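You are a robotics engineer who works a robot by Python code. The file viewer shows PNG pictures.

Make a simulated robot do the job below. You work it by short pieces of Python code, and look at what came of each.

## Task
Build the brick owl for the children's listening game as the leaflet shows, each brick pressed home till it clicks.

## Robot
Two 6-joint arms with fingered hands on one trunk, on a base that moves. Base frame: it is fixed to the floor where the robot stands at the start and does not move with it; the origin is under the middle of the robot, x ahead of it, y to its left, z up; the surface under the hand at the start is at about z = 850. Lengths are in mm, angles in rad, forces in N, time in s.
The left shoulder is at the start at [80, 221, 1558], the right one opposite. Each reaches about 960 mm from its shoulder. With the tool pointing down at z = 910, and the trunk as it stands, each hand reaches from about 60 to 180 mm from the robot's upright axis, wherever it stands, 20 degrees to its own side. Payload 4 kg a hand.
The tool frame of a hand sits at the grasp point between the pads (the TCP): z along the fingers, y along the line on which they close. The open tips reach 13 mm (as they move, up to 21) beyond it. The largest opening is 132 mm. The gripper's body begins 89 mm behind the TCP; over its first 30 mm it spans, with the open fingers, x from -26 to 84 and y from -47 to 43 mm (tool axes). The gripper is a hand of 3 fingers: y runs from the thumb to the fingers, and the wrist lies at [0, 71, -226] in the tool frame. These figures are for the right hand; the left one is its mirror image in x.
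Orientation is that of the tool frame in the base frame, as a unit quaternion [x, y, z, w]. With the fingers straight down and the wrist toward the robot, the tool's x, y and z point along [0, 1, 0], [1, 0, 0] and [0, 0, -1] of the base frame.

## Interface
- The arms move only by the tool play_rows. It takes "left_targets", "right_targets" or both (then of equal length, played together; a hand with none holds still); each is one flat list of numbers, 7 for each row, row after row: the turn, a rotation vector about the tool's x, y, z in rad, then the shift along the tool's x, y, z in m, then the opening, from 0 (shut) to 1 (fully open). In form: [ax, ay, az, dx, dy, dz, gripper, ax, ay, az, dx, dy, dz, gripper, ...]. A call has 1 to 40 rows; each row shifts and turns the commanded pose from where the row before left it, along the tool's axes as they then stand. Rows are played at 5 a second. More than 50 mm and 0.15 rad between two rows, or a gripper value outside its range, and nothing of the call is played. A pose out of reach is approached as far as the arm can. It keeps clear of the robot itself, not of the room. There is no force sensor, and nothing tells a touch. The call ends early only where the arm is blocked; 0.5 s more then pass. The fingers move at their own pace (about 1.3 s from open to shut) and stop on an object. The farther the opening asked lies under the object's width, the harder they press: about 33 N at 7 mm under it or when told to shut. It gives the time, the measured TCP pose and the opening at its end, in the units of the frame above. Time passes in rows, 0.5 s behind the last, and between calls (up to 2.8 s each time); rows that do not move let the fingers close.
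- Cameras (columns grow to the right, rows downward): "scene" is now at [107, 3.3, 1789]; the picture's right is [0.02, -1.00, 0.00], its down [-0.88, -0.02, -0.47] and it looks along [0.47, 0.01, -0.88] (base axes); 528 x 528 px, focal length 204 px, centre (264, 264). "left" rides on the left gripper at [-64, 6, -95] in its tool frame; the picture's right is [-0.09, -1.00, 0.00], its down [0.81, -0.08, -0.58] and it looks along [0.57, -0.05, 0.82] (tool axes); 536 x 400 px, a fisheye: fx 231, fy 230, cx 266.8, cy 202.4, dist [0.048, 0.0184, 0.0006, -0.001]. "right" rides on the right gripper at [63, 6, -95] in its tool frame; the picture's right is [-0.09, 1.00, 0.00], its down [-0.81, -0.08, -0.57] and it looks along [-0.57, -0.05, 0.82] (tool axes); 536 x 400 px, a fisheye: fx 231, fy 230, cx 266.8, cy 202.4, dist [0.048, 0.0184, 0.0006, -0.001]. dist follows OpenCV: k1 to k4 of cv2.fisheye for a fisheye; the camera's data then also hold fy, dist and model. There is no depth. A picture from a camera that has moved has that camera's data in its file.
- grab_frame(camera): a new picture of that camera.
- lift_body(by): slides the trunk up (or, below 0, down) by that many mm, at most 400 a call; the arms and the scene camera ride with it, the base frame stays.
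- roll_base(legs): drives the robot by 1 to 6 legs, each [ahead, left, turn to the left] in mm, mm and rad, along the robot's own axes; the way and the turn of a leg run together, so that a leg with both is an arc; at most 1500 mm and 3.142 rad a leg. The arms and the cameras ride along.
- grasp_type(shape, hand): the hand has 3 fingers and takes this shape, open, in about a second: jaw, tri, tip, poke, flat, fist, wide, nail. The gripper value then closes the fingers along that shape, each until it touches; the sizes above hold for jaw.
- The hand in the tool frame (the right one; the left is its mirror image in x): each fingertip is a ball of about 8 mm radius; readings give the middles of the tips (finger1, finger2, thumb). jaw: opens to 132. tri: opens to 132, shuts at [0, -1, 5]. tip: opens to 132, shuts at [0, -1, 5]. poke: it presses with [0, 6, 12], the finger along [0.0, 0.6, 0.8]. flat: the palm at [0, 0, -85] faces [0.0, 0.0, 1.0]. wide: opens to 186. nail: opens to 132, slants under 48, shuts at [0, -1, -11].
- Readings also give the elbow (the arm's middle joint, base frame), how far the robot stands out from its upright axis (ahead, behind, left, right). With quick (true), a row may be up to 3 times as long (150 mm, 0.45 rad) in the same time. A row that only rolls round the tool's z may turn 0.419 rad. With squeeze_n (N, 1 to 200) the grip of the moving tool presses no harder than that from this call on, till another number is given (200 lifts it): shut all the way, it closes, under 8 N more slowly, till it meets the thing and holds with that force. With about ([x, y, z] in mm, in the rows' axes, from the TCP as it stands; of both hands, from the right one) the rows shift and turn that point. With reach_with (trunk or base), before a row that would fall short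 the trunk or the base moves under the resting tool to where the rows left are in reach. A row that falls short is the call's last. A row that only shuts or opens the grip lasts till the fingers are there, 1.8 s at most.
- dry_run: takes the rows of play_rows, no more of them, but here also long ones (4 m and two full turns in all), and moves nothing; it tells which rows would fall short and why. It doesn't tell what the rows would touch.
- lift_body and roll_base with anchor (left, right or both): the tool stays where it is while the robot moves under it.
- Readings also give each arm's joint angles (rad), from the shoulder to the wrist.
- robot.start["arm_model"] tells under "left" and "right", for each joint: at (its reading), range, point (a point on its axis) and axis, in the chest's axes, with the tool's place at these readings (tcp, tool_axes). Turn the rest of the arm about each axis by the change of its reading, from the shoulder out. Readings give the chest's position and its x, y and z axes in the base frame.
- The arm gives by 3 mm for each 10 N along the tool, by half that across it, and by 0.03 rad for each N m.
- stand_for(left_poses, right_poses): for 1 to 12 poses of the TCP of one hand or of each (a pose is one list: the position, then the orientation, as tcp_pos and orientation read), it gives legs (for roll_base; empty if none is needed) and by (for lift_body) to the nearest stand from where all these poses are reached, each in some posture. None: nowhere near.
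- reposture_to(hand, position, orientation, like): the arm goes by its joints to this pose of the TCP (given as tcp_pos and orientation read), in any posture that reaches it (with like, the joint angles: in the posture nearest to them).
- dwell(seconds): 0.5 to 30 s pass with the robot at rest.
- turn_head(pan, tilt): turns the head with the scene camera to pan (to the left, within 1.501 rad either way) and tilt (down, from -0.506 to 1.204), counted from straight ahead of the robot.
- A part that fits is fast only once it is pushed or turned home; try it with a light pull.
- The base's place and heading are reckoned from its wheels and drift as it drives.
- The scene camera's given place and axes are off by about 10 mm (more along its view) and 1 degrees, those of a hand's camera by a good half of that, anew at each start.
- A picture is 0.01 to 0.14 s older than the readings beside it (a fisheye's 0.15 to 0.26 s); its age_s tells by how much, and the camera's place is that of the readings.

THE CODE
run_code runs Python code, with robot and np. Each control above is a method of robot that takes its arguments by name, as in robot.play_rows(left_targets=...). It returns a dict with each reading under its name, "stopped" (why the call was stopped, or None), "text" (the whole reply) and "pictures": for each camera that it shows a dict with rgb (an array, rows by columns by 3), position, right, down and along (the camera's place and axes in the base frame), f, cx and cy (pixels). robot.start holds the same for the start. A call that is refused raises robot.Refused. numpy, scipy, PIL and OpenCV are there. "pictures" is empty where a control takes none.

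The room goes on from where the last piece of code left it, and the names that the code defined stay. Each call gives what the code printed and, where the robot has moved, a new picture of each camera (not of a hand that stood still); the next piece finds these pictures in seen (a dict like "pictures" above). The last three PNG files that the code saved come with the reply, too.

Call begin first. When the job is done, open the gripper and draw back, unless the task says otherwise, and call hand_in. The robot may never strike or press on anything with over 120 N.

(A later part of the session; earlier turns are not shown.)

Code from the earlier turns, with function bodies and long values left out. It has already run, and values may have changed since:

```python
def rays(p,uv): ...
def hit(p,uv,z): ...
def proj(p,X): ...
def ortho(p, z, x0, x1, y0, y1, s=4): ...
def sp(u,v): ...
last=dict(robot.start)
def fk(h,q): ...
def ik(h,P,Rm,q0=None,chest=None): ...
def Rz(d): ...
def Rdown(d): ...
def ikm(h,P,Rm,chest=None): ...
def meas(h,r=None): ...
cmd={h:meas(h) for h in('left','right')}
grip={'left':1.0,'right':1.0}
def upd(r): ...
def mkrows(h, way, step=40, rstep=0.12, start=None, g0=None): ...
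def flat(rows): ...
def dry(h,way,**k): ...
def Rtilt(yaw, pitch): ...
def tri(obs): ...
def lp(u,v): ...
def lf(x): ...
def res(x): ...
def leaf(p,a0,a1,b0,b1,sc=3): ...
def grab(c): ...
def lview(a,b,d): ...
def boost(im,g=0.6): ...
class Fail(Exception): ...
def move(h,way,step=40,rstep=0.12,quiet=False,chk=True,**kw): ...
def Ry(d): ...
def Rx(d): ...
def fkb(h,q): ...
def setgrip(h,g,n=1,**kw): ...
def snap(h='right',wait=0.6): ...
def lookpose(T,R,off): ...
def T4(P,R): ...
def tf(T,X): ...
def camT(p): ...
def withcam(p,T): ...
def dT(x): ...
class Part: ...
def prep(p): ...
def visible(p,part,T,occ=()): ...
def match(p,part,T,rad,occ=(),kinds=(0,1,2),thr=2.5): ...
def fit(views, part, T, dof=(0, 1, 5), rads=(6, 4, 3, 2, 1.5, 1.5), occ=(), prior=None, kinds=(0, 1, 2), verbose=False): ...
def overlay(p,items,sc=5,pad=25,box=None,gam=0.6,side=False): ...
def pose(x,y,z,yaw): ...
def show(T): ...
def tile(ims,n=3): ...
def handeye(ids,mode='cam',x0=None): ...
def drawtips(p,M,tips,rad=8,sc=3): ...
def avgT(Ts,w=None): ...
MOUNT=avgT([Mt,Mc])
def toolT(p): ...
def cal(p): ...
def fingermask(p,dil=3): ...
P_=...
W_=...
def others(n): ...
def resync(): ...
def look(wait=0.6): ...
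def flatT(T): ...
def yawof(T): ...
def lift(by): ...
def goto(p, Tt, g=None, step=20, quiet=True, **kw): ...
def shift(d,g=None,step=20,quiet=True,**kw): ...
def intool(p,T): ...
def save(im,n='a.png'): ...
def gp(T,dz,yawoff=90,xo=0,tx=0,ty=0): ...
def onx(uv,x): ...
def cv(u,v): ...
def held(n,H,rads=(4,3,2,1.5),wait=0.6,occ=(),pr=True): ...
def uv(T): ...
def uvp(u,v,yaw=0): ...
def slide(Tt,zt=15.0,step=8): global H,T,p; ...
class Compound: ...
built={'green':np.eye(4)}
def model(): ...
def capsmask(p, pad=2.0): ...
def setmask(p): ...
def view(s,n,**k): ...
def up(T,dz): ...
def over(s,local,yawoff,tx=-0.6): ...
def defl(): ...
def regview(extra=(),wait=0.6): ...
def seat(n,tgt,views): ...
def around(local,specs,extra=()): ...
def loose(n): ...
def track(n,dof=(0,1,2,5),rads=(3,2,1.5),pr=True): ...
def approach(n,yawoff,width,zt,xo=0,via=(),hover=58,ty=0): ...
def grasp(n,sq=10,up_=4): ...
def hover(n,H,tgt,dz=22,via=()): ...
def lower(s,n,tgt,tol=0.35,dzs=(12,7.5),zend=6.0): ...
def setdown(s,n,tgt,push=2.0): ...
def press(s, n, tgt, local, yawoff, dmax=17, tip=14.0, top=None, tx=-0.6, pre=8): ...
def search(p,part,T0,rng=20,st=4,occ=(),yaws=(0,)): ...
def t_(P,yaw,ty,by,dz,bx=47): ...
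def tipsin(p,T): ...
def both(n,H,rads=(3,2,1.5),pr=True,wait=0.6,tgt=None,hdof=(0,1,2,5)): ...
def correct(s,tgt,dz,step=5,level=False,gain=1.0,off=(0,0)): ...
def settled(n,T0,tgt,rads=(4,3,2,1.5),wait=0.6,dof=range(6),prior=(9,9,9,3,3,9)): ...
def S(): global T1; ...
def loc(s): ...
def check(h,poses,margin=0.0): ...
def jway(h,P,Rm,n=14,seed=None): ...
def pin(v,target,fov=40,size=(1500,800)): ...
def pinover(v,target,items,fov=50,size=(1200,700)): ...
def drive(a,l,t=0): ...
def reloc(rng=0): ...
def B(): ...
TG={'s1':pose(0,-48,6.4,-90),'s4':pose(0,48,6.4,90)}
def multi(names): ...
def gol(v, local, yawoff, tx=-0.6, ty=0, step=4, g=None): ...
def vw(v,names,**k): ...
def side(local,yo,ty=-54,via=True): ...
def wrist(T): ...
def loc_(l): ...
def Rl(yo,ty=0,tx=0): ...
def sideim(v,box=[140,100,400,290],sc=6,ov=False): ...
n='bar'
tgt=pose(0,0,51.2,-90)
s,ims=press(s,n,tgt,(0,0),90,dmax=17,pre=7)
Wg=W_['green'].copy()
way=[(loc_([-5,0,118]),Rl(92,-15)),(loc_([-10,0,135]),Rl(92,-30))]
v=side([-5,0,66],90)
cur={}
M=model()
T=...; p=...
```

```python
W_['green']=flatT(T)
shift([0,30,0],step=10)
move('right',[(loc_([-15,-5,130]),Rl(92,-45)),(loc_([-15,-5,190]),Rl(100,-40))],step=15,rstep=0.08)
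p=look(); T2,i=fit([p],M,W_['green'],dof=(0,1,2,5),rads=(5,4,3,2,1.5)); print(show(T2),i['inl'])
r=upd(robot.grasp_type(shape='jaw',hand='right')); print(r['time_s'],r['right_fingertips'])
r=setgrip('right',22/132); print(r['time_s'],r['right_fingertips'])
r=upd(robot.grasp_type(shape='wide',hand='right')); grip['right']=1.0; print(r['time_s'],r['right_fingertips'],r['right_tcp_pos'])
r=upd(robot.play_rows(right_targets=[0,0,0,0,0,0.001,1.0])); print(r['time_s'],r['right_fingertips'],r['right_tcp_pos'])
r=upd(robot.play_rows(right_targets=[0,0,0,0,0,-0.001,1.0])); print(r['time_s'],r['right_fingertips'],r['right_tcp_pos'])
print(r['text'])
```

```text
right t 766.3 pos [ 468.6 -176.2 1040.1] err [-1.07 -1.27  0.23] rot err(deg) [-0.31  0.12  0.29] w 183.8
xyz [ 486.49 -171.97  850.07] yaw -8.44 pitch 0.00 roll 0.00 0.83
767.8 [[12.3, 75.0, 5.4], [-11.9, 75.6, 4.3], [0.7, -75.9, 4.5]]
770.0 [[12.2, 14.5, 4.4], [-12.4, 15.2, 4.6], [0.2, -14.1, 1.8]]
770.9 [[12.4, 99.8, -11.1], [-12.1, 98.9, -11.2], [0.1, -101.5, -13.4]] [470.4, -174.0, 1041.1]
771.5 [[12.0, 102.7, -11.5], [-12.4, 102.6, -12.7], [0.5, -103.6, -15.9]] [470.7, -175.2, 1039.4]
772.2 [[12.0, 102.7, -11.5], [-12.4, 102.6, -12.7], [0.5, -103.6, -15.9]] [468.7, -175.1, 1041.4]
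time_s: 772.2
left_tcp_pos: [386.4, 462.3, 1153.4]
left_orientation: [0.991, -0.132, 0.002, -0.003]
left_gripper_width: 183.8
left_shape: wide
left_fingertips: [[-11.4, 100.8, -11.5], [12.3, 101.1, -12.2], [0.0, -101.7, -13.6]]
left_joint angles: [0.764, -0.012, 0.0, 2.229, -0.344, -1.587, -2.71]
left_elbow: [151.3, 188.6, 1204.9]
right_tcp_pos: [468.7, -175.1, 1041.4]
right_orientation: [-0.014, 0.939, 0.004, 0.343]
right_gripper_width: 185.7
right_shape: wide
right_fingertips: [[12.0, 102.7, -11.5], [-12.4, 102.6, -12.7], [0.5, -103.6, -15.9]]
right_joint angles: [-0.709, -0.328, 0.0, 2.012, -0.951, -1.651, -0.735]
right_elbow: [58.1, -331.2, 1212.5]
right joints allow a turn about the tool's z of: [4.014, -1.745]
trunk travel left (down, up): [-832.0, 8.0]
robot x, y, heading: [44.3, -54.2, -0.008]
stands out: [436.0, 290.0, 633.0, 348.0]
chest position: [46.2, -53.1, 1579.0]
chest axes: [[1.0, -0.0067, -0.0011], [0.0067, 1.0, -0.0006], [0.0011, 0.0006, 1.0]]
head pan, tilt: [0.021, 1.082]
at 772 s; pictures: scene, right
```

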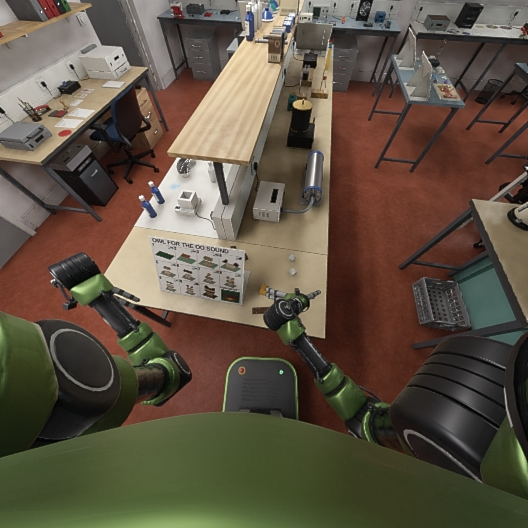

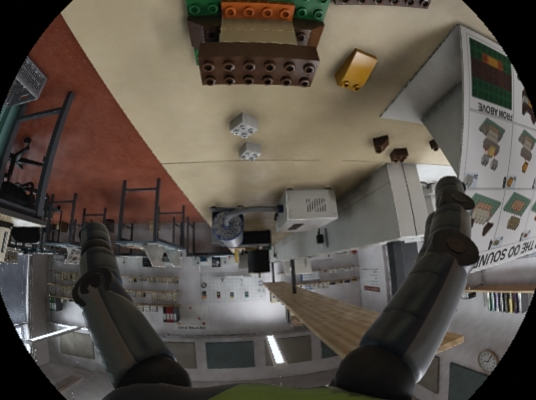

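```python
upd(robot.grasp_type(shape='jaw',hand='right')); grip['right']=1.0
def fitM(dof=(0,1,2,5),rads=(4,3,2,1.5),wait=0.6,T0=None,pr=True):
    p=look(wait); M=model()
    T,i=fit([p],M,W_['green'] if T0 is None else T0,dof=dof,rads=rads)
    L=np.linalg.inv(T)@p['tool']
    if pr: print('green',show(T),i['inl'],'tool local',L[:3,3],'w',p['w'],'defl %.1f'%defl())
    if i['inl']<0.6: save(overlay(p,[(M,T)],sc=4)); raise Fail('poor fit')
    W_['green']=flatT(T); return p,T
move('right',[(loc_([-5,0,150]),Rl(95,-20),106/132),(loc_([0,0,110]),Rl(90,0,-0.6))],step=15,rstep=0.08)
p,T=fitM()
for k in ('bplate','beak'):
    Tk,inl=search(p,P_[k],W_[k],rng=8); print(k,show(Tk),inl)
save(overlay(p,[(model(),T),(P_['bplate'],W_['bplate']),(P_['beak'],W_['beak'])],sc=4))
```

```text
right t 775.7 pos [ 484.3 -172.4  960.3] err [-0.95 -0.22  0.43] rot err(deg) [-0.04 -0.18 -0.04] w 106.1
green xyz [ 485.45 -172.13  849.52] yaw -8.40 pitch 0.00 roll 0.00 0.78 tool local [ -0.76   0.03 111.22] w 106.1 defl 0.7
bplate xyz [440.99 -51.93 849.25] yaw 94.94 pitch 0.00 roll 0.00 0.75
beak xyz [543.94 -56.39 849.37] yaw 159.18 pitch 0.00 roll 0.00 1.03
at 776 s; pictures: scene, right, a.png
```

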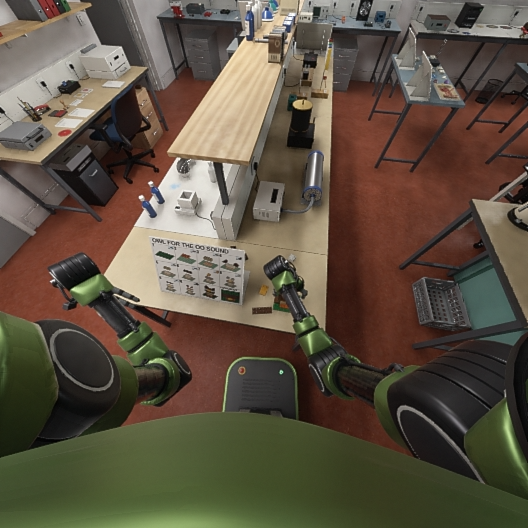

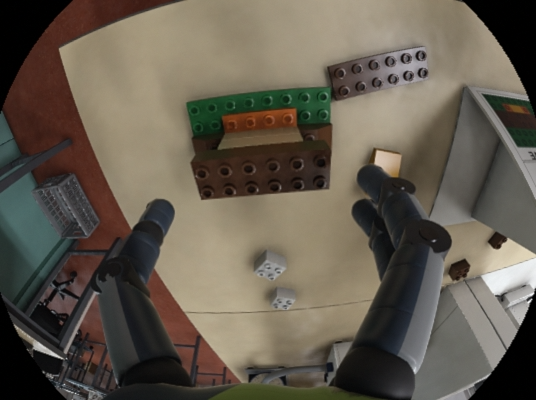

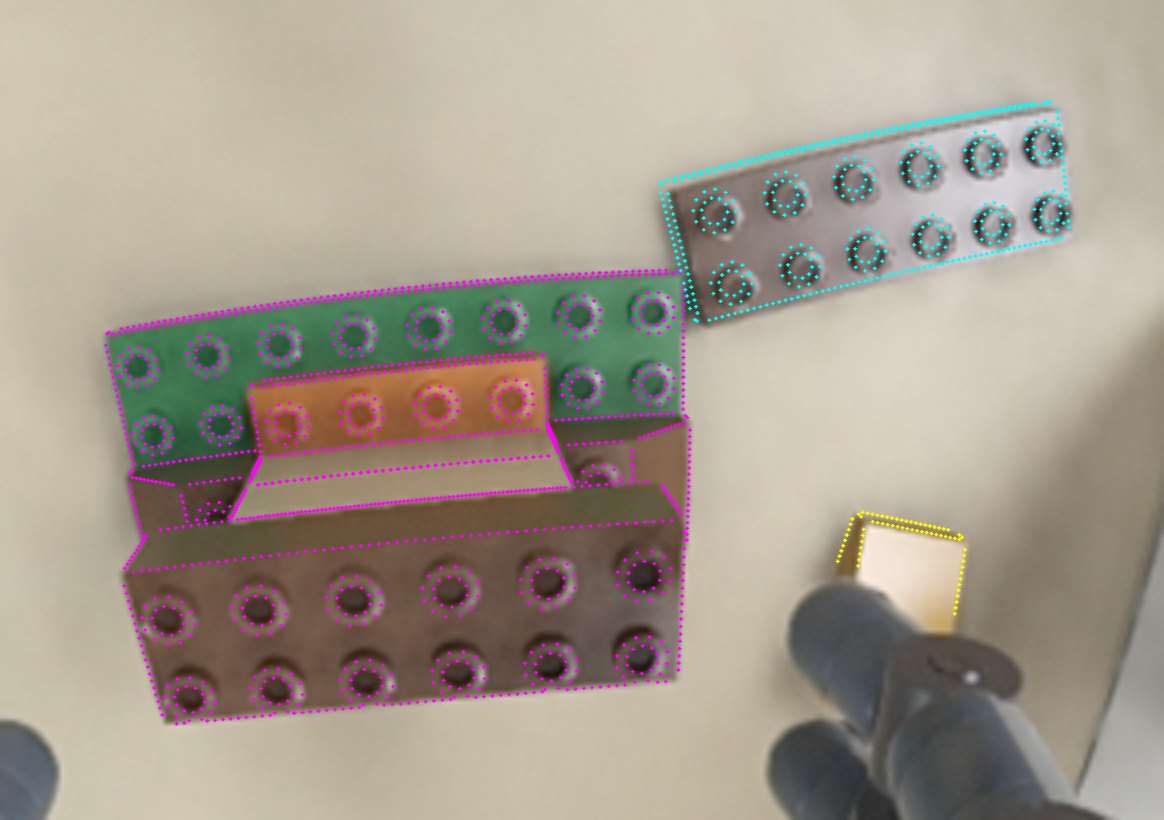

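```python
for z,st in ((85,10),(69,5)):
    goto(p,T4(loc_([0,0,z]),Rl(90,0,-0.6)),step=st); p,T=fitM()
setgrip('right',0.0,squeeze_n=12); p,T=fitM()
HB=intool(p,T)
shift([0,0,4],step=1.5)
p=look(); 
for k in built:
    Tk,i=fit([p],P_[k],p['tool']@HB@built[k],dof=(2,),rads=(3,2,1.5),occ=[(P_[j],p['tool']@HB@built[j]) for j in built if j!=k])
    print(k,'z over table %.1f'%(Tk[2,3]-built[k][2,3]-849.5),i['inl'])
p,T=fitM(dof=range(6),T0=p['tool']@HB)
save(overlay(p,[(model(),T)],sc=4,side=True))
```

```text
green xyz [ 485.94 -172.29  849.99] yaw -8.38 pitch 0.00 roll 0.00 0.77 tool local [ 0.24 -0.7  85.47] w 106.1 defl 2.7
green xyz [ 485.37 -171.21  850.12] yaw -8.38 pitch 0.00 roll 0.00 0.76 tool local [ 0.12  0.12 67.32] w 106.1 defl 0.3
green xyz [ 485.28 -171.7   850.32] yaw -8.23 pitch 0.00 roll 0.00 0.75 tool local [ 0.1   0.5  67.01] w 90.0 defl 0.2
green z over table 4.0 0.77
orange z over table 4.2 0.81
tanA z over table 2.7 0.92
s1 z over table 4.7 0.91
s4 z over table 4.1 0.84
tanB z over table 5.0 0.68
bar z over table 3.9 0.73
green xyz [ 486.4  -171.52  853.43] yaw -8.32 pitch -0.14 roll -0.34 0.76 tool local [ 0.07  0.29 67.12] w 90.0 defl -0.7
at 784 s; pictures: scene, right, a.png
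```

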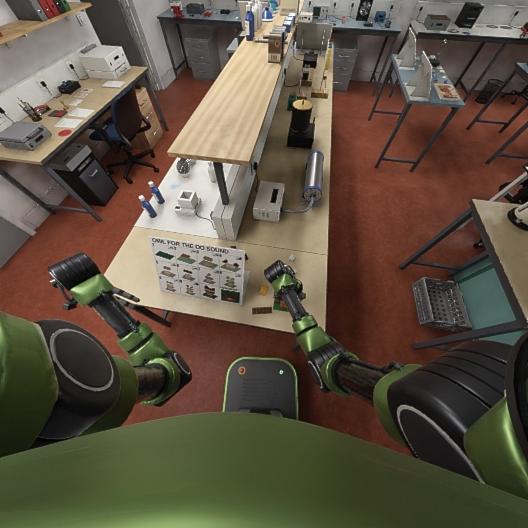

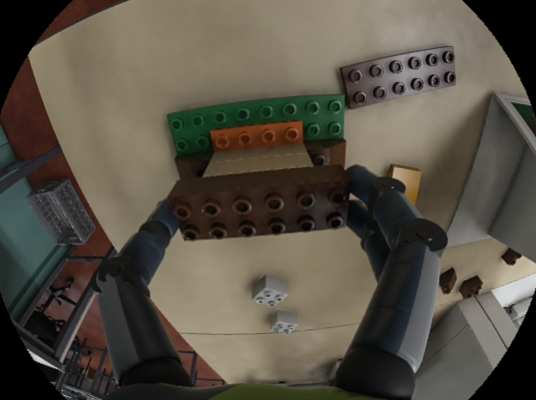

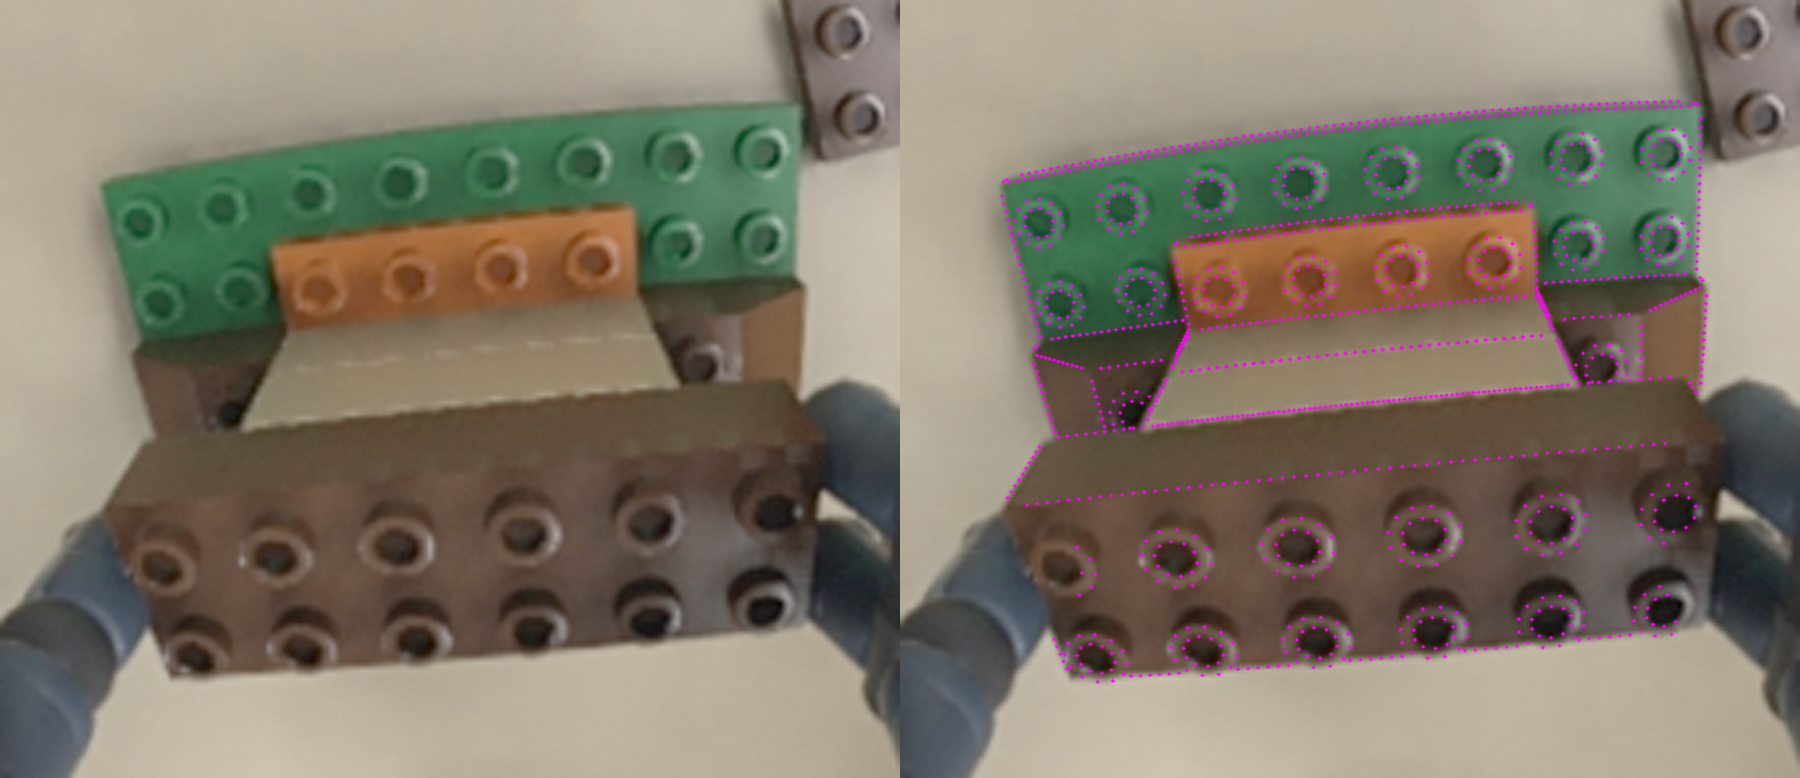

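```python
HB=intool(p,T)
goto(p,pose(483,-232,853,-7)@np.linalg.inv(HB),step=10,rstep=0.03)
p,T=fitM(dof=range(6),T0=look(0.3)['tool']@HB)
shift([0,0,849.0-T[2,3]],step=1.5); p,T=fitM(T0=flatT(look(0.3)['tool']@HB))
setgrip('right',107/132); p,T=fitM()
shift([0,0,50],step=10); p,T=fitM()
upd(robot.dwell(seconds=2)); p,T=fitM()
```

```text
Traceback (most recent call last):
  File "code120", line 3, in <module>
    p,T=fitM(dof=range(6),T0=look(0.3)['tool']@HB)
                             ~~~~^^^^^
  File "code26", line 3, in look
    return setmask(cal(snap('right',wait)))
                       ~~~~^^^^^^^^^^^^^^
  File "code16", line 5, in snap
    if wait: upd(robot.dwell(seconds=wait))
                 ~~~~~~~~~~~^^^^^^^^^^^^^^
Refused: 0.3 is not a number from 0.5 to 30
at 786 s; pictures: scene, right
```

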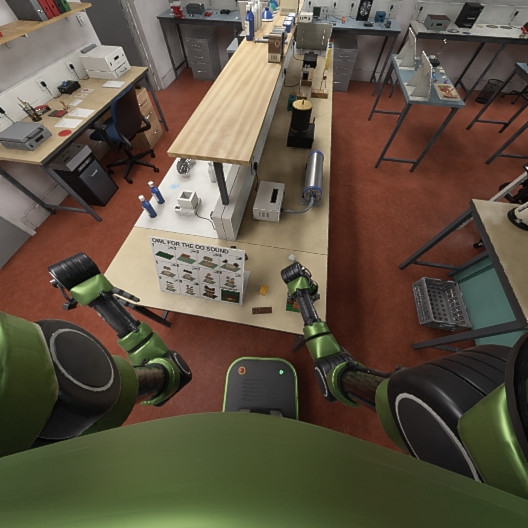

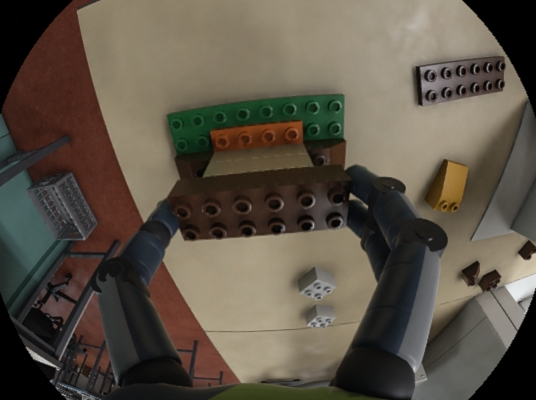

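```python
p,T=fitM(dof=range(6),T0=look()['tool']@HB)
shift([0,0,848.8-T[2,3]],step=1.5); p,T=fitM(T0=flatT(look()['tool']@HB))
setgrip('right',107/132); p,T=fitM()
shift([0,0,50],step=10); p,T=fitM()
upd(robot.dwell(seconds=2)); p,T=fitM()
```

```text
green xyz [ 483.41 -232.58  854.8 ] yaw -6.95 pitch -0.30 roll -0.25 0.76 tool local [ 0.05  0.28 67.16] w 90.0 defl 1.7
green xyz [ 482.61 -233.    850.56] yaw -6.91 pitch 0.00 roll 0.00 0.75 tool local [ 0.11  0.25 66.69] w 89.5 defl 1.9
green xyz [ 482.78 -233.66  849.74] yaw -6.92 pitch 0.00 roll 0.00 0.76 tool local [-0.03  0.04 65.64] w 106.1 defl 1.5
green xyz [ 482.57 -232.89  849.83] yaw -6.95 pitch 0.00 roll 0.00 0.79 tool local [ -0.15   0.72 116.35] w 106.1 defl 1.5
green xyz [ 482.52 -232.92  849.82] yaw -6.97 pitch 0.00 roll 0.00 0.8 tool local [ -0.1    0.76 116.31] w 106.1 defl 1.5
at 796 s; pictures: scene, right
```

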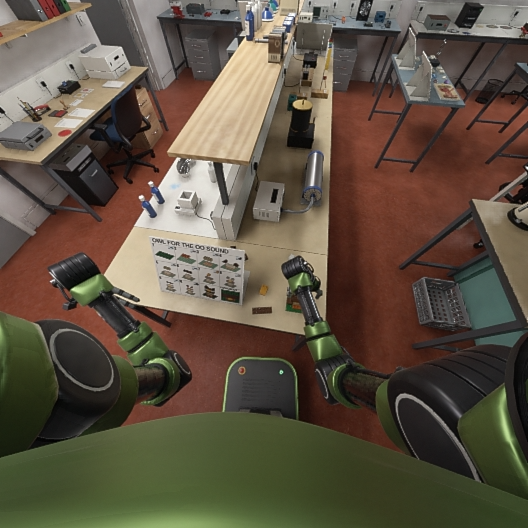

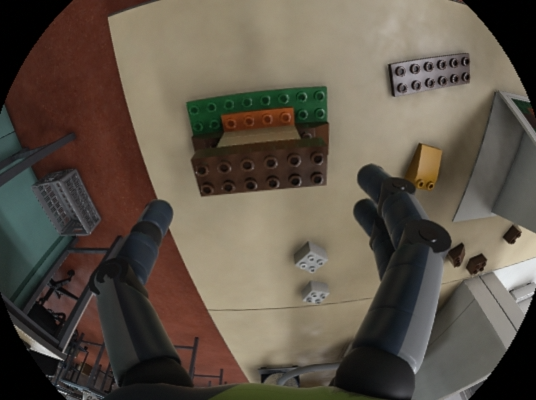

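```python
n='beak'; W_[n]=pose(543.5,-56.5,849.4,159.1)
seed2=[-0.3,0.2,0,1.3,0.6,-1.0,2.0]
Gg=gp(W_[n],18.2,90,0,-0.6,0); print('pick',ik('right',Gg[:3,3],Gg[:3,:3],seed2), wrist(Gg))
for z in (85,110,130,150,170):
    Gp=T4(loc_([0,0,z]),Rl(270)); print(z,ik('right',Gp[:3,3],Gp[:3,:3],seed2))
move('right',[(loc_([0,0,150]),Rl(100,-10)),([520,-240,1040],Rdown(120)@Ry(-10))],step=20)
way=jway('right',[520,-200,1030],Rdown(255),n=24,seed=seed2)
for P,R in way[::2]:
    G=T4(P,R); print(np.round(P),np.round(wrist(G)),np.round(R[:,2],2))
```

```text
pick (array([-0.38,  0.18,  0.  ,  1.12,  0.64, -0.91,  2.01]), np.float64(3.832765189487292e-13)) [ 519.02 -120.61 1094.33]
85 (array([ 0.07, -0.07,  0.  ,  1.62,  0.7 , -1.53,  1.6 ]), np.float64(3.8307478523299106e-13))
110 (array([ 0.07, -0.08,  0.  ,  1.7 ,  0.7 , -1.59,  1.64]), np.float64(1.682567741292585e-11))
130 (array([ 0.07, -0.08,  0.  ,  1.76,  0.7 , -1.63,  1.68]), np.float64(2.466591755777675e-13))
150 (array([ 0.07, -0.07,  0.  ,  1.82,  0.7 , -1.68,  1.72]), np.float64(4.0164574530613436e-13))
170 (array([ 0.07, -0.07,  0.  ,  1.87,  0.71, -1.72,  1.76]), np.float64(2.2377463036885947e-13))
right t 797.6 pos [ 520.4 -241.  1040. ] err [ 0.4 -1.  -0. ] rot err(deg) [-0.03 -0.22  0.24] w 106.1
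[-0.03  0.    0.    1.82  0.67 -1.59  1.95] 2.645450083907079e-13
[ 531. -225. 1040.] [ 453. -201. 1262.] [ 0.22  0.18 -0.96]
[ 555. -201. 1046.] [ 457. -206. 1262.] [ 0.38  0.32 -0.87]
[ 579. -188. 1056.] [ 462. -211. 1261.] [ 0.53  0.38 -0.76]
[ 600. -185. 1067.] [ 466. -216. 1260.] [ 0.67  0.36 -0.65]
[ 616. -191. 1076.] [ 471. -222. 1260.] [ 0.77  0.29 -0.57]
[ 626. -203. 1079.] [ 475. -228. 1259.] [ 0.83  0.16 -0.54]
[ 629. -218. 1075.] [ 480. -233. 1259.] [ 0.83  0.03 -0.55]
[ 623. -231. 1066.] [ 484. -240. 1258.] [ 0.78 -0.1  -0.62]
[ 609. -238. 1054.] [ 488. -246. 1258.] [ 0.67 -0.19 -0.72]
[ 588. -238. 1041.] [ 492. -252. 1257.] [ 0.51 -0.21 -0.83]
[ 562. -229. 1031.] [ 496. -259. 1257.] [ 0.32 -0.17 -0.93]
[ 534. -211. 1028.] [ 500. -265. 1256.] [ 0.11 -0.07 -0.99]
at 798 s; pictures: scene, right
```

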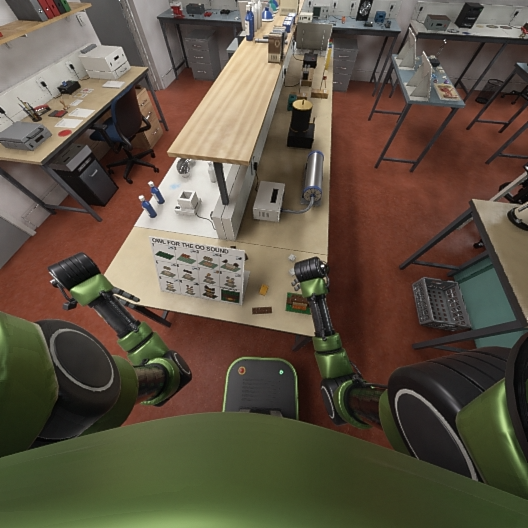

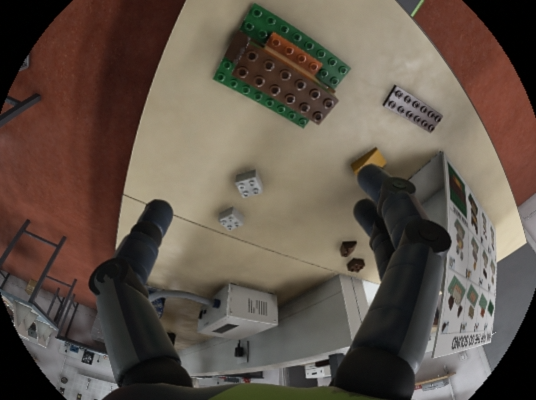

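```python
move('right',[(P,R,41/132) for P,R in way],rstep=0.14)
print(last['right_joint angles'])
G_=gp(W_[n],75,90,0,-0.6,0)
move('right',[([535,-110,990],Rdown(250)),(G_[:3,3],G_[:3,:3])],step=25)
p=look(); T,inl=search(p,P_[n],W_[n],rng=8); print(show(T),inl); W_[n]=T
save(overlay(p,[(P_[n],T)],side=True,sc=6))
```

```text
right t 808.2 pos [ 520.5 -200.2 1030.8] err [ 0.48 -0.24  0.79] rot err(deg) [-0.11  0.01 -0.17] w 40.4
[-0.026, -0.005, 0.0, 1.838, 0.663, -1.597, 1.951]
right t 810.2 pos [544.  -56.1 924.4] err [ 0.5  0.4 -0. ] rot err(deg) [-0.07  0.14 -0.08] w 40.4
xyz [543.79 -57.38 850.39] yaw 159.10 pitch 0.00 roll 0.00 0.84
at 811 s; pictures: scene, right, a.png
```

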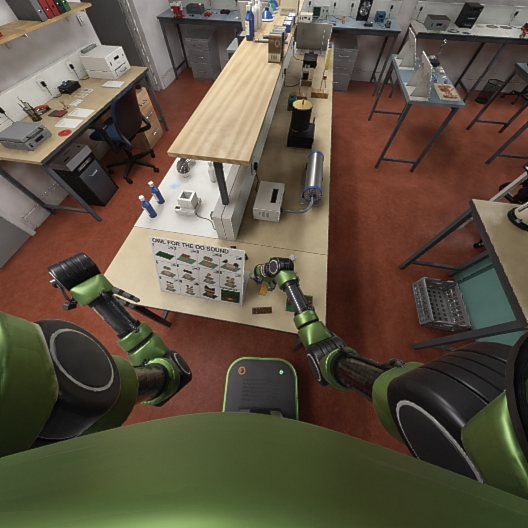

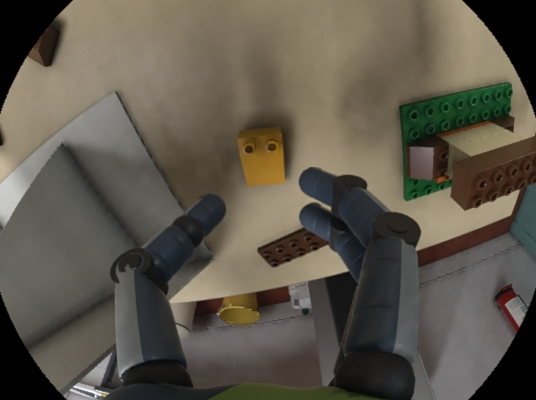

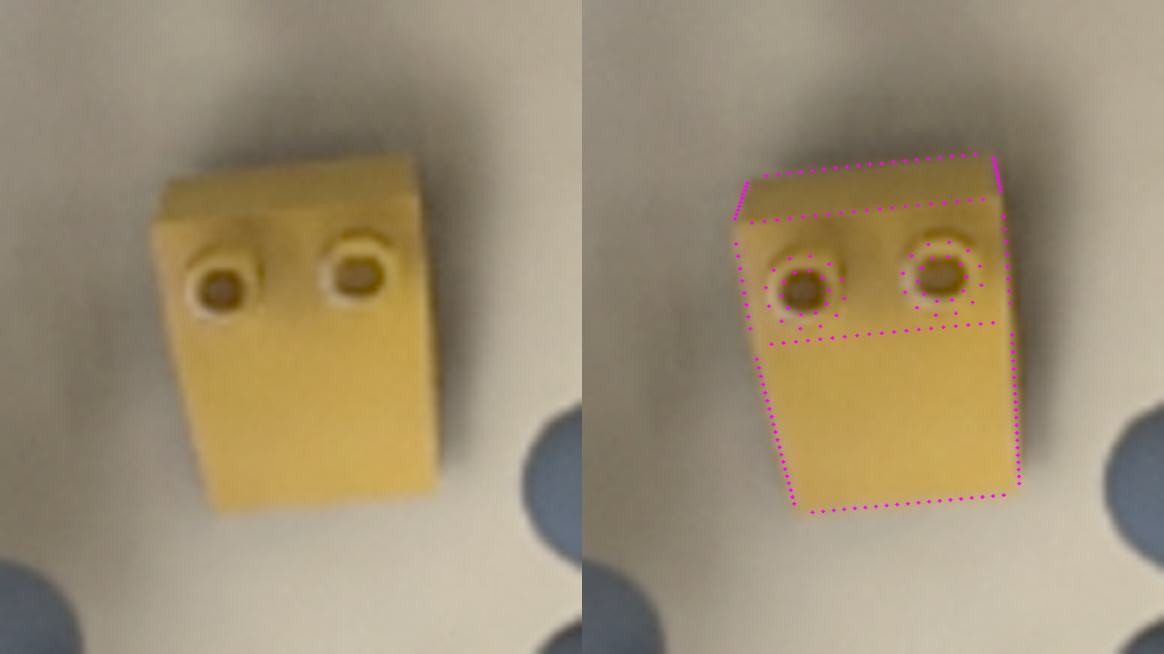

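```python
for z,st in((50,12),(34,8),(24,4),(18.6,3)):
    goto(p,gp(T,z,90,8.3,-0.6,2),step=st); p,T=track(n)
print(tipsin(p,T))
save(overlay(p,[(P_[n],T)],side=True,sc=5))
```

```text
beak cmd z 899.6 xyz [542.96 -57.11 849.71] yaw 159.44 pitch 0.00 roll 0.00 in tool [-8.59 -0.24 49.72] 0.193 0.85 196 w 40.4
beak cmd z 883.6 xyz [543.31 -57.55 849.81] yaw 158.90 pitch 0.00 roll 0.00 in tool [-10.52  -0.52  33.63] 0.166 0.89 196 w 40.4
beak cmd z 873.6 xyz [543.72 -57.33 850.61] yaw 159.20 pitch 0.00 roll 0.00 in tool [-8.58 -0.21 23.67] 0.197 0.87 194 w 40.4
beak cmd z 868.3 xyz [543.4  -56.68 850.46] yaw 159.08 pitch 0.00 roll 0.00 in tool [-9.4  -0.39 18.31] 0.189 0.88 192 w 40.4
[[  2.94  24.31  14.1 ]
 [ 26.93  24.24  13.28]
 [ 14.82 -23.73  14.17]]
at 817 s; pictures: scene, right, a.png
```

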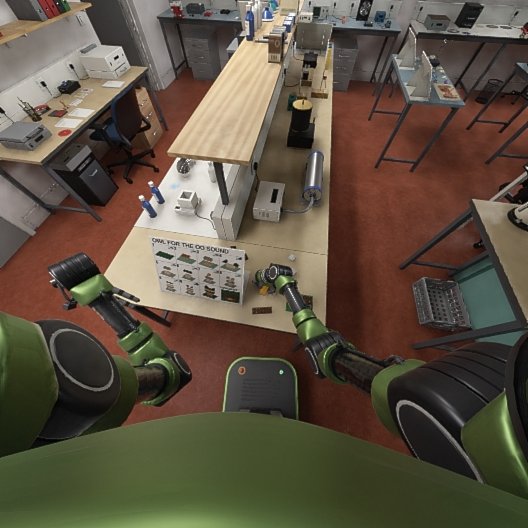

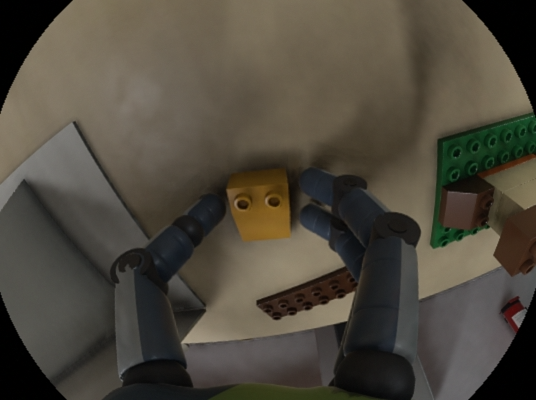

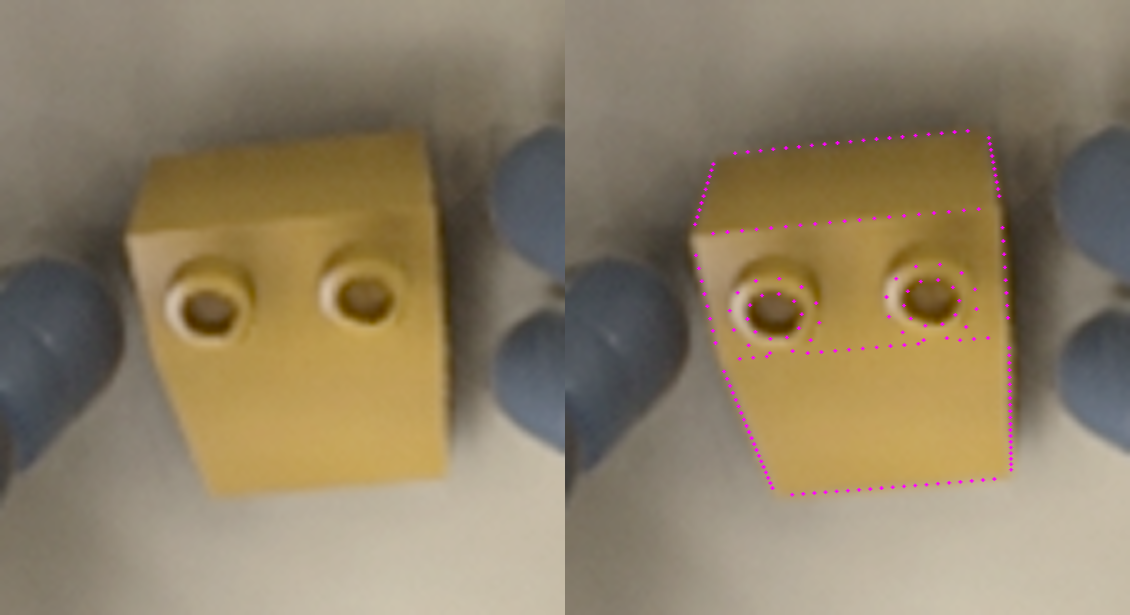

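```python
p,T,H=grasp(n,sq=8)
H0=H.copy()
shift([0,-15,45],step=10)
p,T,H=held(n,H)
REF=['bar']
def both(n,H,rads=(3,2,1.5),pr=True,wait=0.6,tgt=None,hdof=(0,1,2,5)):
    p=look(wait); M=model(); Th=p['tool']@H
    Tb,ib=fit([p],M,W_['green'],dof=(0,1,2,5),rads=(4,)+tuple(rads),occ=[(P_[n],Th)])
    Tb6,ib=fit([p],M,Tb,dof=range(6),rads=(1.5,),occ=[(P_[n],Th)],prior=[9,9,9,.15,.15,9])
    Mr=Compound([(P_[k],built[k]) for k in REF])
    Tr,ir=fit([p],Mr,Tb6,dof=(0,1,2,5),rads=(2,1.5),occ=[(P_[n],Th)]+[(P_[k],Tb6@built[k]) for k in built if k not in REF],prior=[1,1,.5,1,1,1])
    Th,ih=fit([p],P_[n],Th,dof=hdof,rads=rads,occ=[(M,Tb6)],prior=[3,3,1,.5,.5,9])
    rel0=np.linalg.inv(Tb6)@Th; rel=np.linalg.inv(Tr)@Th
    err=T4(rel[:3,3]-tgt[:3,3],rel[:3,:3]@tgt[:3,:3].T)
    if pr: print('cmdz %.1f'%cmd['right'][0][2],'err',show(err),'(all',rel0[:3,3]-tgt[:3,3],')| base',Tb[:3,3],'%.2f'%yawof(Tb),ib['inl'],ir['inl'],'| H',intool(p,Th)[:3,3],ih['inl'],'d %.1f'%defl())
    s=dict(p=p,Tb=Tr,Th=Th,H=intool(p,Th),rel=rel,err=err,M=M,ib=ib,ih=ih)
    if ib['inl']<0.6 or ih['inl']<0.55: save(view(s,n)); raise Fail('poor fit')
    W_['green']=flatT(Tb)
    return s
tgt=pose(-8,0,70.4,180)
s=hover(n,H0,tgt,22,via=[([530,-110,975],Rdown(252)),([490,-220,975],Rdown(262))])
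print(last['right_joint angles'])
save(view(s,n))
```

```text
beak cmd z 868.3 xyz [543.24 -57.62 851.26] yaw 159.22 pitch 0.00 roll 0.00 in tool [-9.17  0.59 17.52] 0.279 0.71 143 w 27.3
t 820.0 xyz [542.82 -58.16 854.06] yaw 159.85 pitch -1.67 roll -0.91 in tool [-10.22   0.26  18.38] 0.138 0.85 w 27.3
t 822.0 xyz [541.63 -72.49 897.88] yaw 159.90 pitch -1.75 roll -0.94 in tool [-10.59   0.25  18.84] 0.149 0.81 w 27.3
cmdz 960.0 err xyz [ 0.7   0.36 20.83] yaw 0.94 pitch 0.09 roll -0.11 (all [ 0.72  0.35 20.77] )| base [ 481.93 -233.99  850.15] -6.84 0.78 0.8 | H [-9.42  0.27 18.1 ] 0.8 d -0.1
[0.065, -0.103, 0.0, 1.737, 0.684, -1.555, 1.63]
at 825 s; pictures: scene, right, a.png
```

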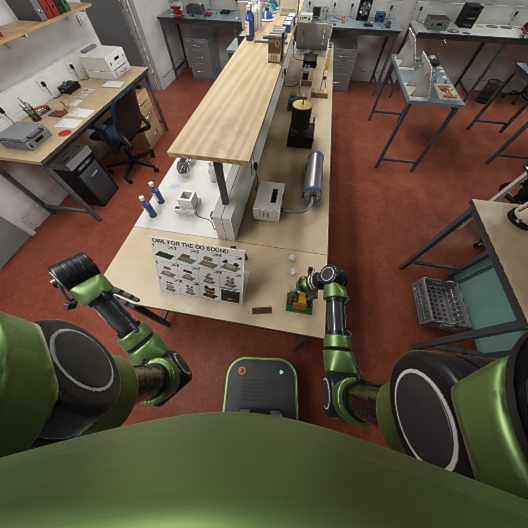

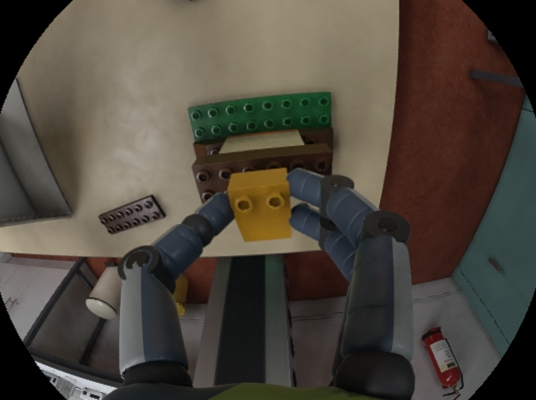

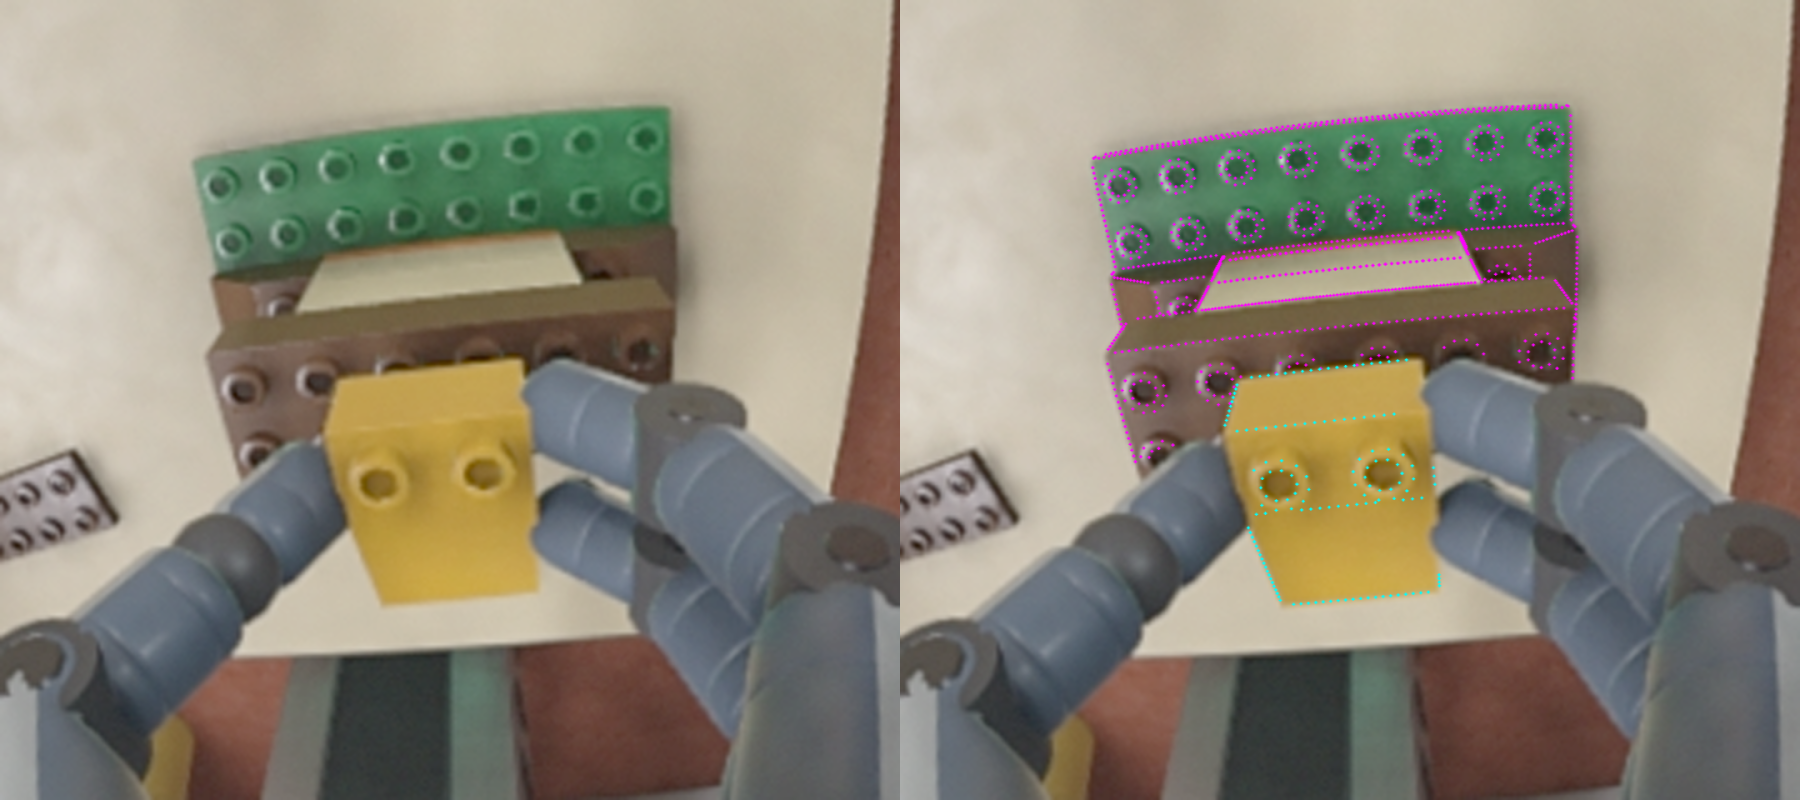

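```python
Hb=s['H'].copy(); Hb[0,3]=-9.9; Hb[2,3]=18.6
_both=both
def bothf(n,H,tgt=None,**k): return _both(n,H,tgt=tgt,hdof=(0,1,5),**k)
def lower2(s,n,tgt,tol=0.4,dzs=(12,7.5),zend=5.8,off=(0,0)):
    for dz in dzs:
        correct(s,tgt,dz,step=4,off=off); s=bothf(n,s['H'],tgt=tgt)
    for k in range(6):
        correct(s,tgt,zend,step=3,gain=0.6,off=off); s=bothf(n,s['H'],tgt=tgt)
        if np.abs(s['err'][:2,3]-off).max()<tol and abs(yawof(s['err']))<0.6: break
    return s
def creep(s,n,tgt,k=4,dz=-1.2,gain=0.5,off=(0,0),f=None):
    for _ in range(k):
        e=(s['err'][:2,3]-off)*gain; shift(W_['green'][:3,:3]@np.r_[-e,dz],step=2); s=(f or bothf)(n,s['H'],tgt=tgt)
    return s
s=bothf(n,Hb,tgt=tgt)
s=lower2(s,n,tgt)
s=creep(s,n,tgt,4)
save(view(s,n))
```

```text
cmdz 960.0 err xyz [ 0.32  0.48 20.39] yaw 0.90 pitch 0.05 roll -0.10 (all [ 0.34  0.48 20.36] )| base [ 482.06 -233.96  849.92] -6.82 0.77 0.8 | H [-9.72  0.18 18.61] 0.75 d -0.2
cmdz 951.7 err xyz [-0.24  0.13 11.97] yaw 0.29 pitch 0.27 roll -0.07 (all [-0.22  0.12 11.8 ] )| base [ 483.48 -234.12  849.93] -6.77 0.81 0.86 | H [-9.7   0.17 18.61] 0.73 d -0.8
cmdz 947.2 err xyz [-0.36  0.07  8.03] yaw -0.30 pitch 0.25 roll -0.10 (all [-0.34  0.05  7.88] )| base [ 482.46 -233.99  849.63] -6.80 0.81 0.82 | H [-9.7   0.16 18.61] 0.75 d -0.6
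cmdz 945.0 err xyz [-0.37  0.05  5.96] yaw -0.31 pitch 0.26 roll -0.13 (all [-0.45  0.02  5.88] )| base [ 483.8  -233.31  850.67] -6.79 0.82 0.82 | H [-9.68  0.13 18.61] 0.74 d 1.3
cmdz 943.8 err xyz [-0.24 -0.59  4.55] yaw -0.28 pitch 0.27 roll -0.13 (all [-0.34 -0.63  4.47] )| base [ 483.15 -233.57  849.38] -6.85 0.82 0.79 | H [-9.67  0.16 18.61] 0.77 d -0.7
cmdz 942.6 err xyz [0.02 0.15 3.38] yaw -0.12 pitch 0.29 roll -0.10 (all [-0.    0.16  3.16] )| base [ 482.85 -234.5   850.8 ] -6.89 0.84 0.86 | H [-9.8   0.15 18.6 ] 0.76 d 0.5
cmdz 941.4 err xyz [-0.2   0.23  2.75] yaw -0.13 pitch 0.24 roll -0.08 (all [-0.21  0.21  2.63] )| base [ 482.84 -234.53  850.86] -6.91 0.83 0.86 | H [-9.99  0.04 18.59] 0.71 d 1.3
cmdz 940.2 err xyz [-0.08  0.3   2.54] yaw -0.16 pitch 0.31 roll -0.06 (all [-0.16  0.26  2.46] )| base [ 482.66 -233.94  850.1 ] -6.97 0.83 0.87 | H [-10.17   0.    18.59] 0.65 d 1.5
at 834 s; pictures: scene, right, a.png
```

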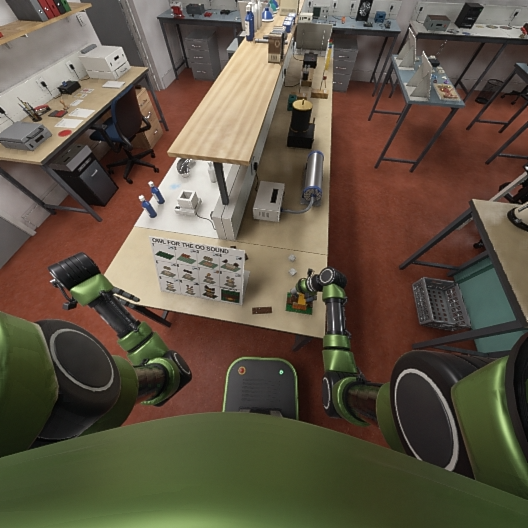

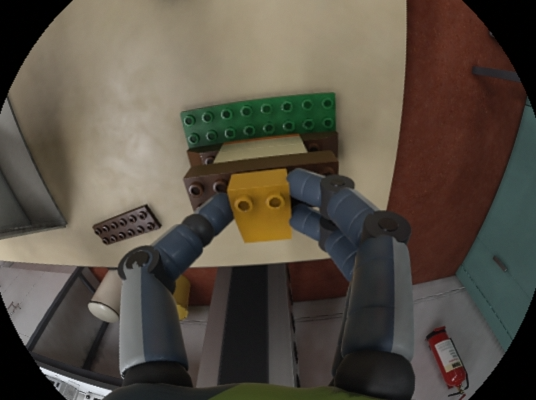

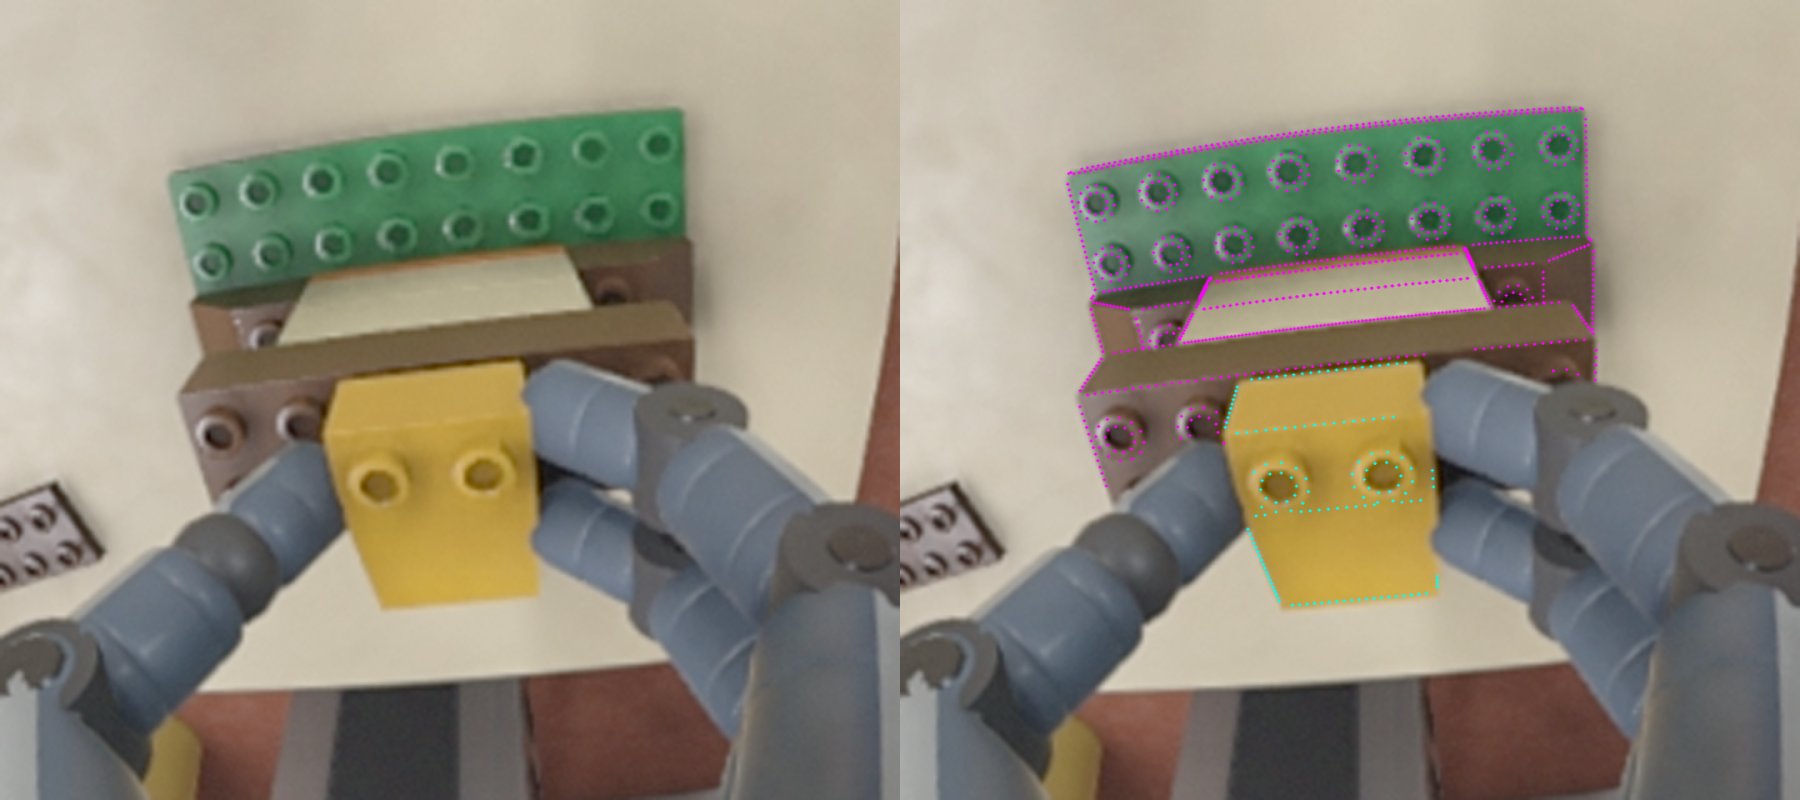

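```python
def mon(names,wait=0.6,pr=True):
    p=look(wait); M=model(); oc=lambda Tb:[(P_[k],Tb@cur[k]) for k in names]
    Tb,ib=fit([p],M,W_['green'],dof=(0,1,2,5),rads=(4,3,2,1.5),occ=oc(W_['green']))
    if ib['inl']<0.6: save(overlay(p,[(M,Tb)],sc=4)); raise Fail('poor base fit')
    Tb6,ib=fit([p],M,Tb,dof=range(6),rads=(1.5,),occ=oc(Tb),prior=[9,9,9,.15,.15,9])
    W_['green']=flatT(Tb)
    v=withcam(p,np.linalg.inv(Tb6)@camT(p)); v['L']=camT(v)@np.linalg.inv(MOUNT); out=''
    for k in names:
        T0=up(TG[k],cur[k][2,3]-TG[k][2,3])
        T,i=fit([v],P_[k],T0,dof=(2,3,4),rads=(3,2,1.5,1.5),occ=[(M,np.eye(4))],prior=[9,9,9,4,4,9]); cur[k]=T
        a,b=P_[k].a,P_[k].b; z=tf(T,[[-a,0,0],[a,0,0],[0,-b,0],[0,b,0]])[:,2]-TG[k][2,3]
        out+=' | %s -x %.2f +x %.2f -y %.2f +y %.2f (%.2f)'%(k,*z,i['inl'])
    if pr: print('d %.1f'%defl(),'tcp',v['L'][:3,3],'w',v['w'],'base',W_['green'][:2,3],ib['inl'],out)
    return v
TG['beak']=tgt; cur={'beak':s['rel']}
v=mon(['beak'])
setgrip('right',0.0,n=3,squeeze_n=28); v=mon(['beak'])
for k in range(6):
    shift([0,0,-1.8],step=1.0); v=mon(['beak'])
    if defl()>9: break
save(vw(v,['beak'],side=True))
```

```text
d 1.4 tcp [ 1.49  0.27 91.73] w 27.9 base [ 482.66 -234.  ] 0.84  | beak -x 2.60 +x 3.99 -y 3.30 +y 3.29 (0.78)
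d 0.8 tcp [ 1.41  0.74 90.94] w 28.9 base [ 482.62 -234.64] 0.84  | beak -x 2.77 +x 4.22 -y 3.97 +y 3.01 (0.79)
d 2.1 tcp [ 1.37  0.93 90.45] w 29.0 base [ 482.7  -234.66] 0.84  | beak -x 2.61 +x 4.04 -y 3.73 +y 2.93 (0.87)
d 4.0 tcp [ 1.55  0.73 90.14] w 29.0 base [ 483.67 -234.57] 0.83  | beak -x 2.23 +x 4.01 -y 3.63 +y 2.61 (0.84)
d 4.1 tcp [ 1.75  0.94 88.9 ] w 29.0 base [ 484.1 -236.1] 0.81  | beak -x 0.77 +x 2.93 -y 2.25 +y 1.45 (0.84)
d 4.6 tcp [ 1.74  0.93 88.27] w 29.2 base [ 483.37 -234.6 ] 0.83  | beak -x 0.27 +x 2.61 -y 1.74 +y 1.14 (0.85)
d 6.3 tcp [ 1.76  1.01 88.11] w 29.2 base [ 483.39 -234.64] 0.83  | beak -x 0.12 +x 2.52 -y 1.58 +y 1.05 (0.85)
d 7.9 tcp [ 1.79  0.99 87.97] w 30.0 base [ 483.47 -234.57] 0.83  | beak -x 0.09 +x 2.46 -y 1.59 +y 0.96 (0.83)
at 843 s; pictures: scene, right, a.png
```

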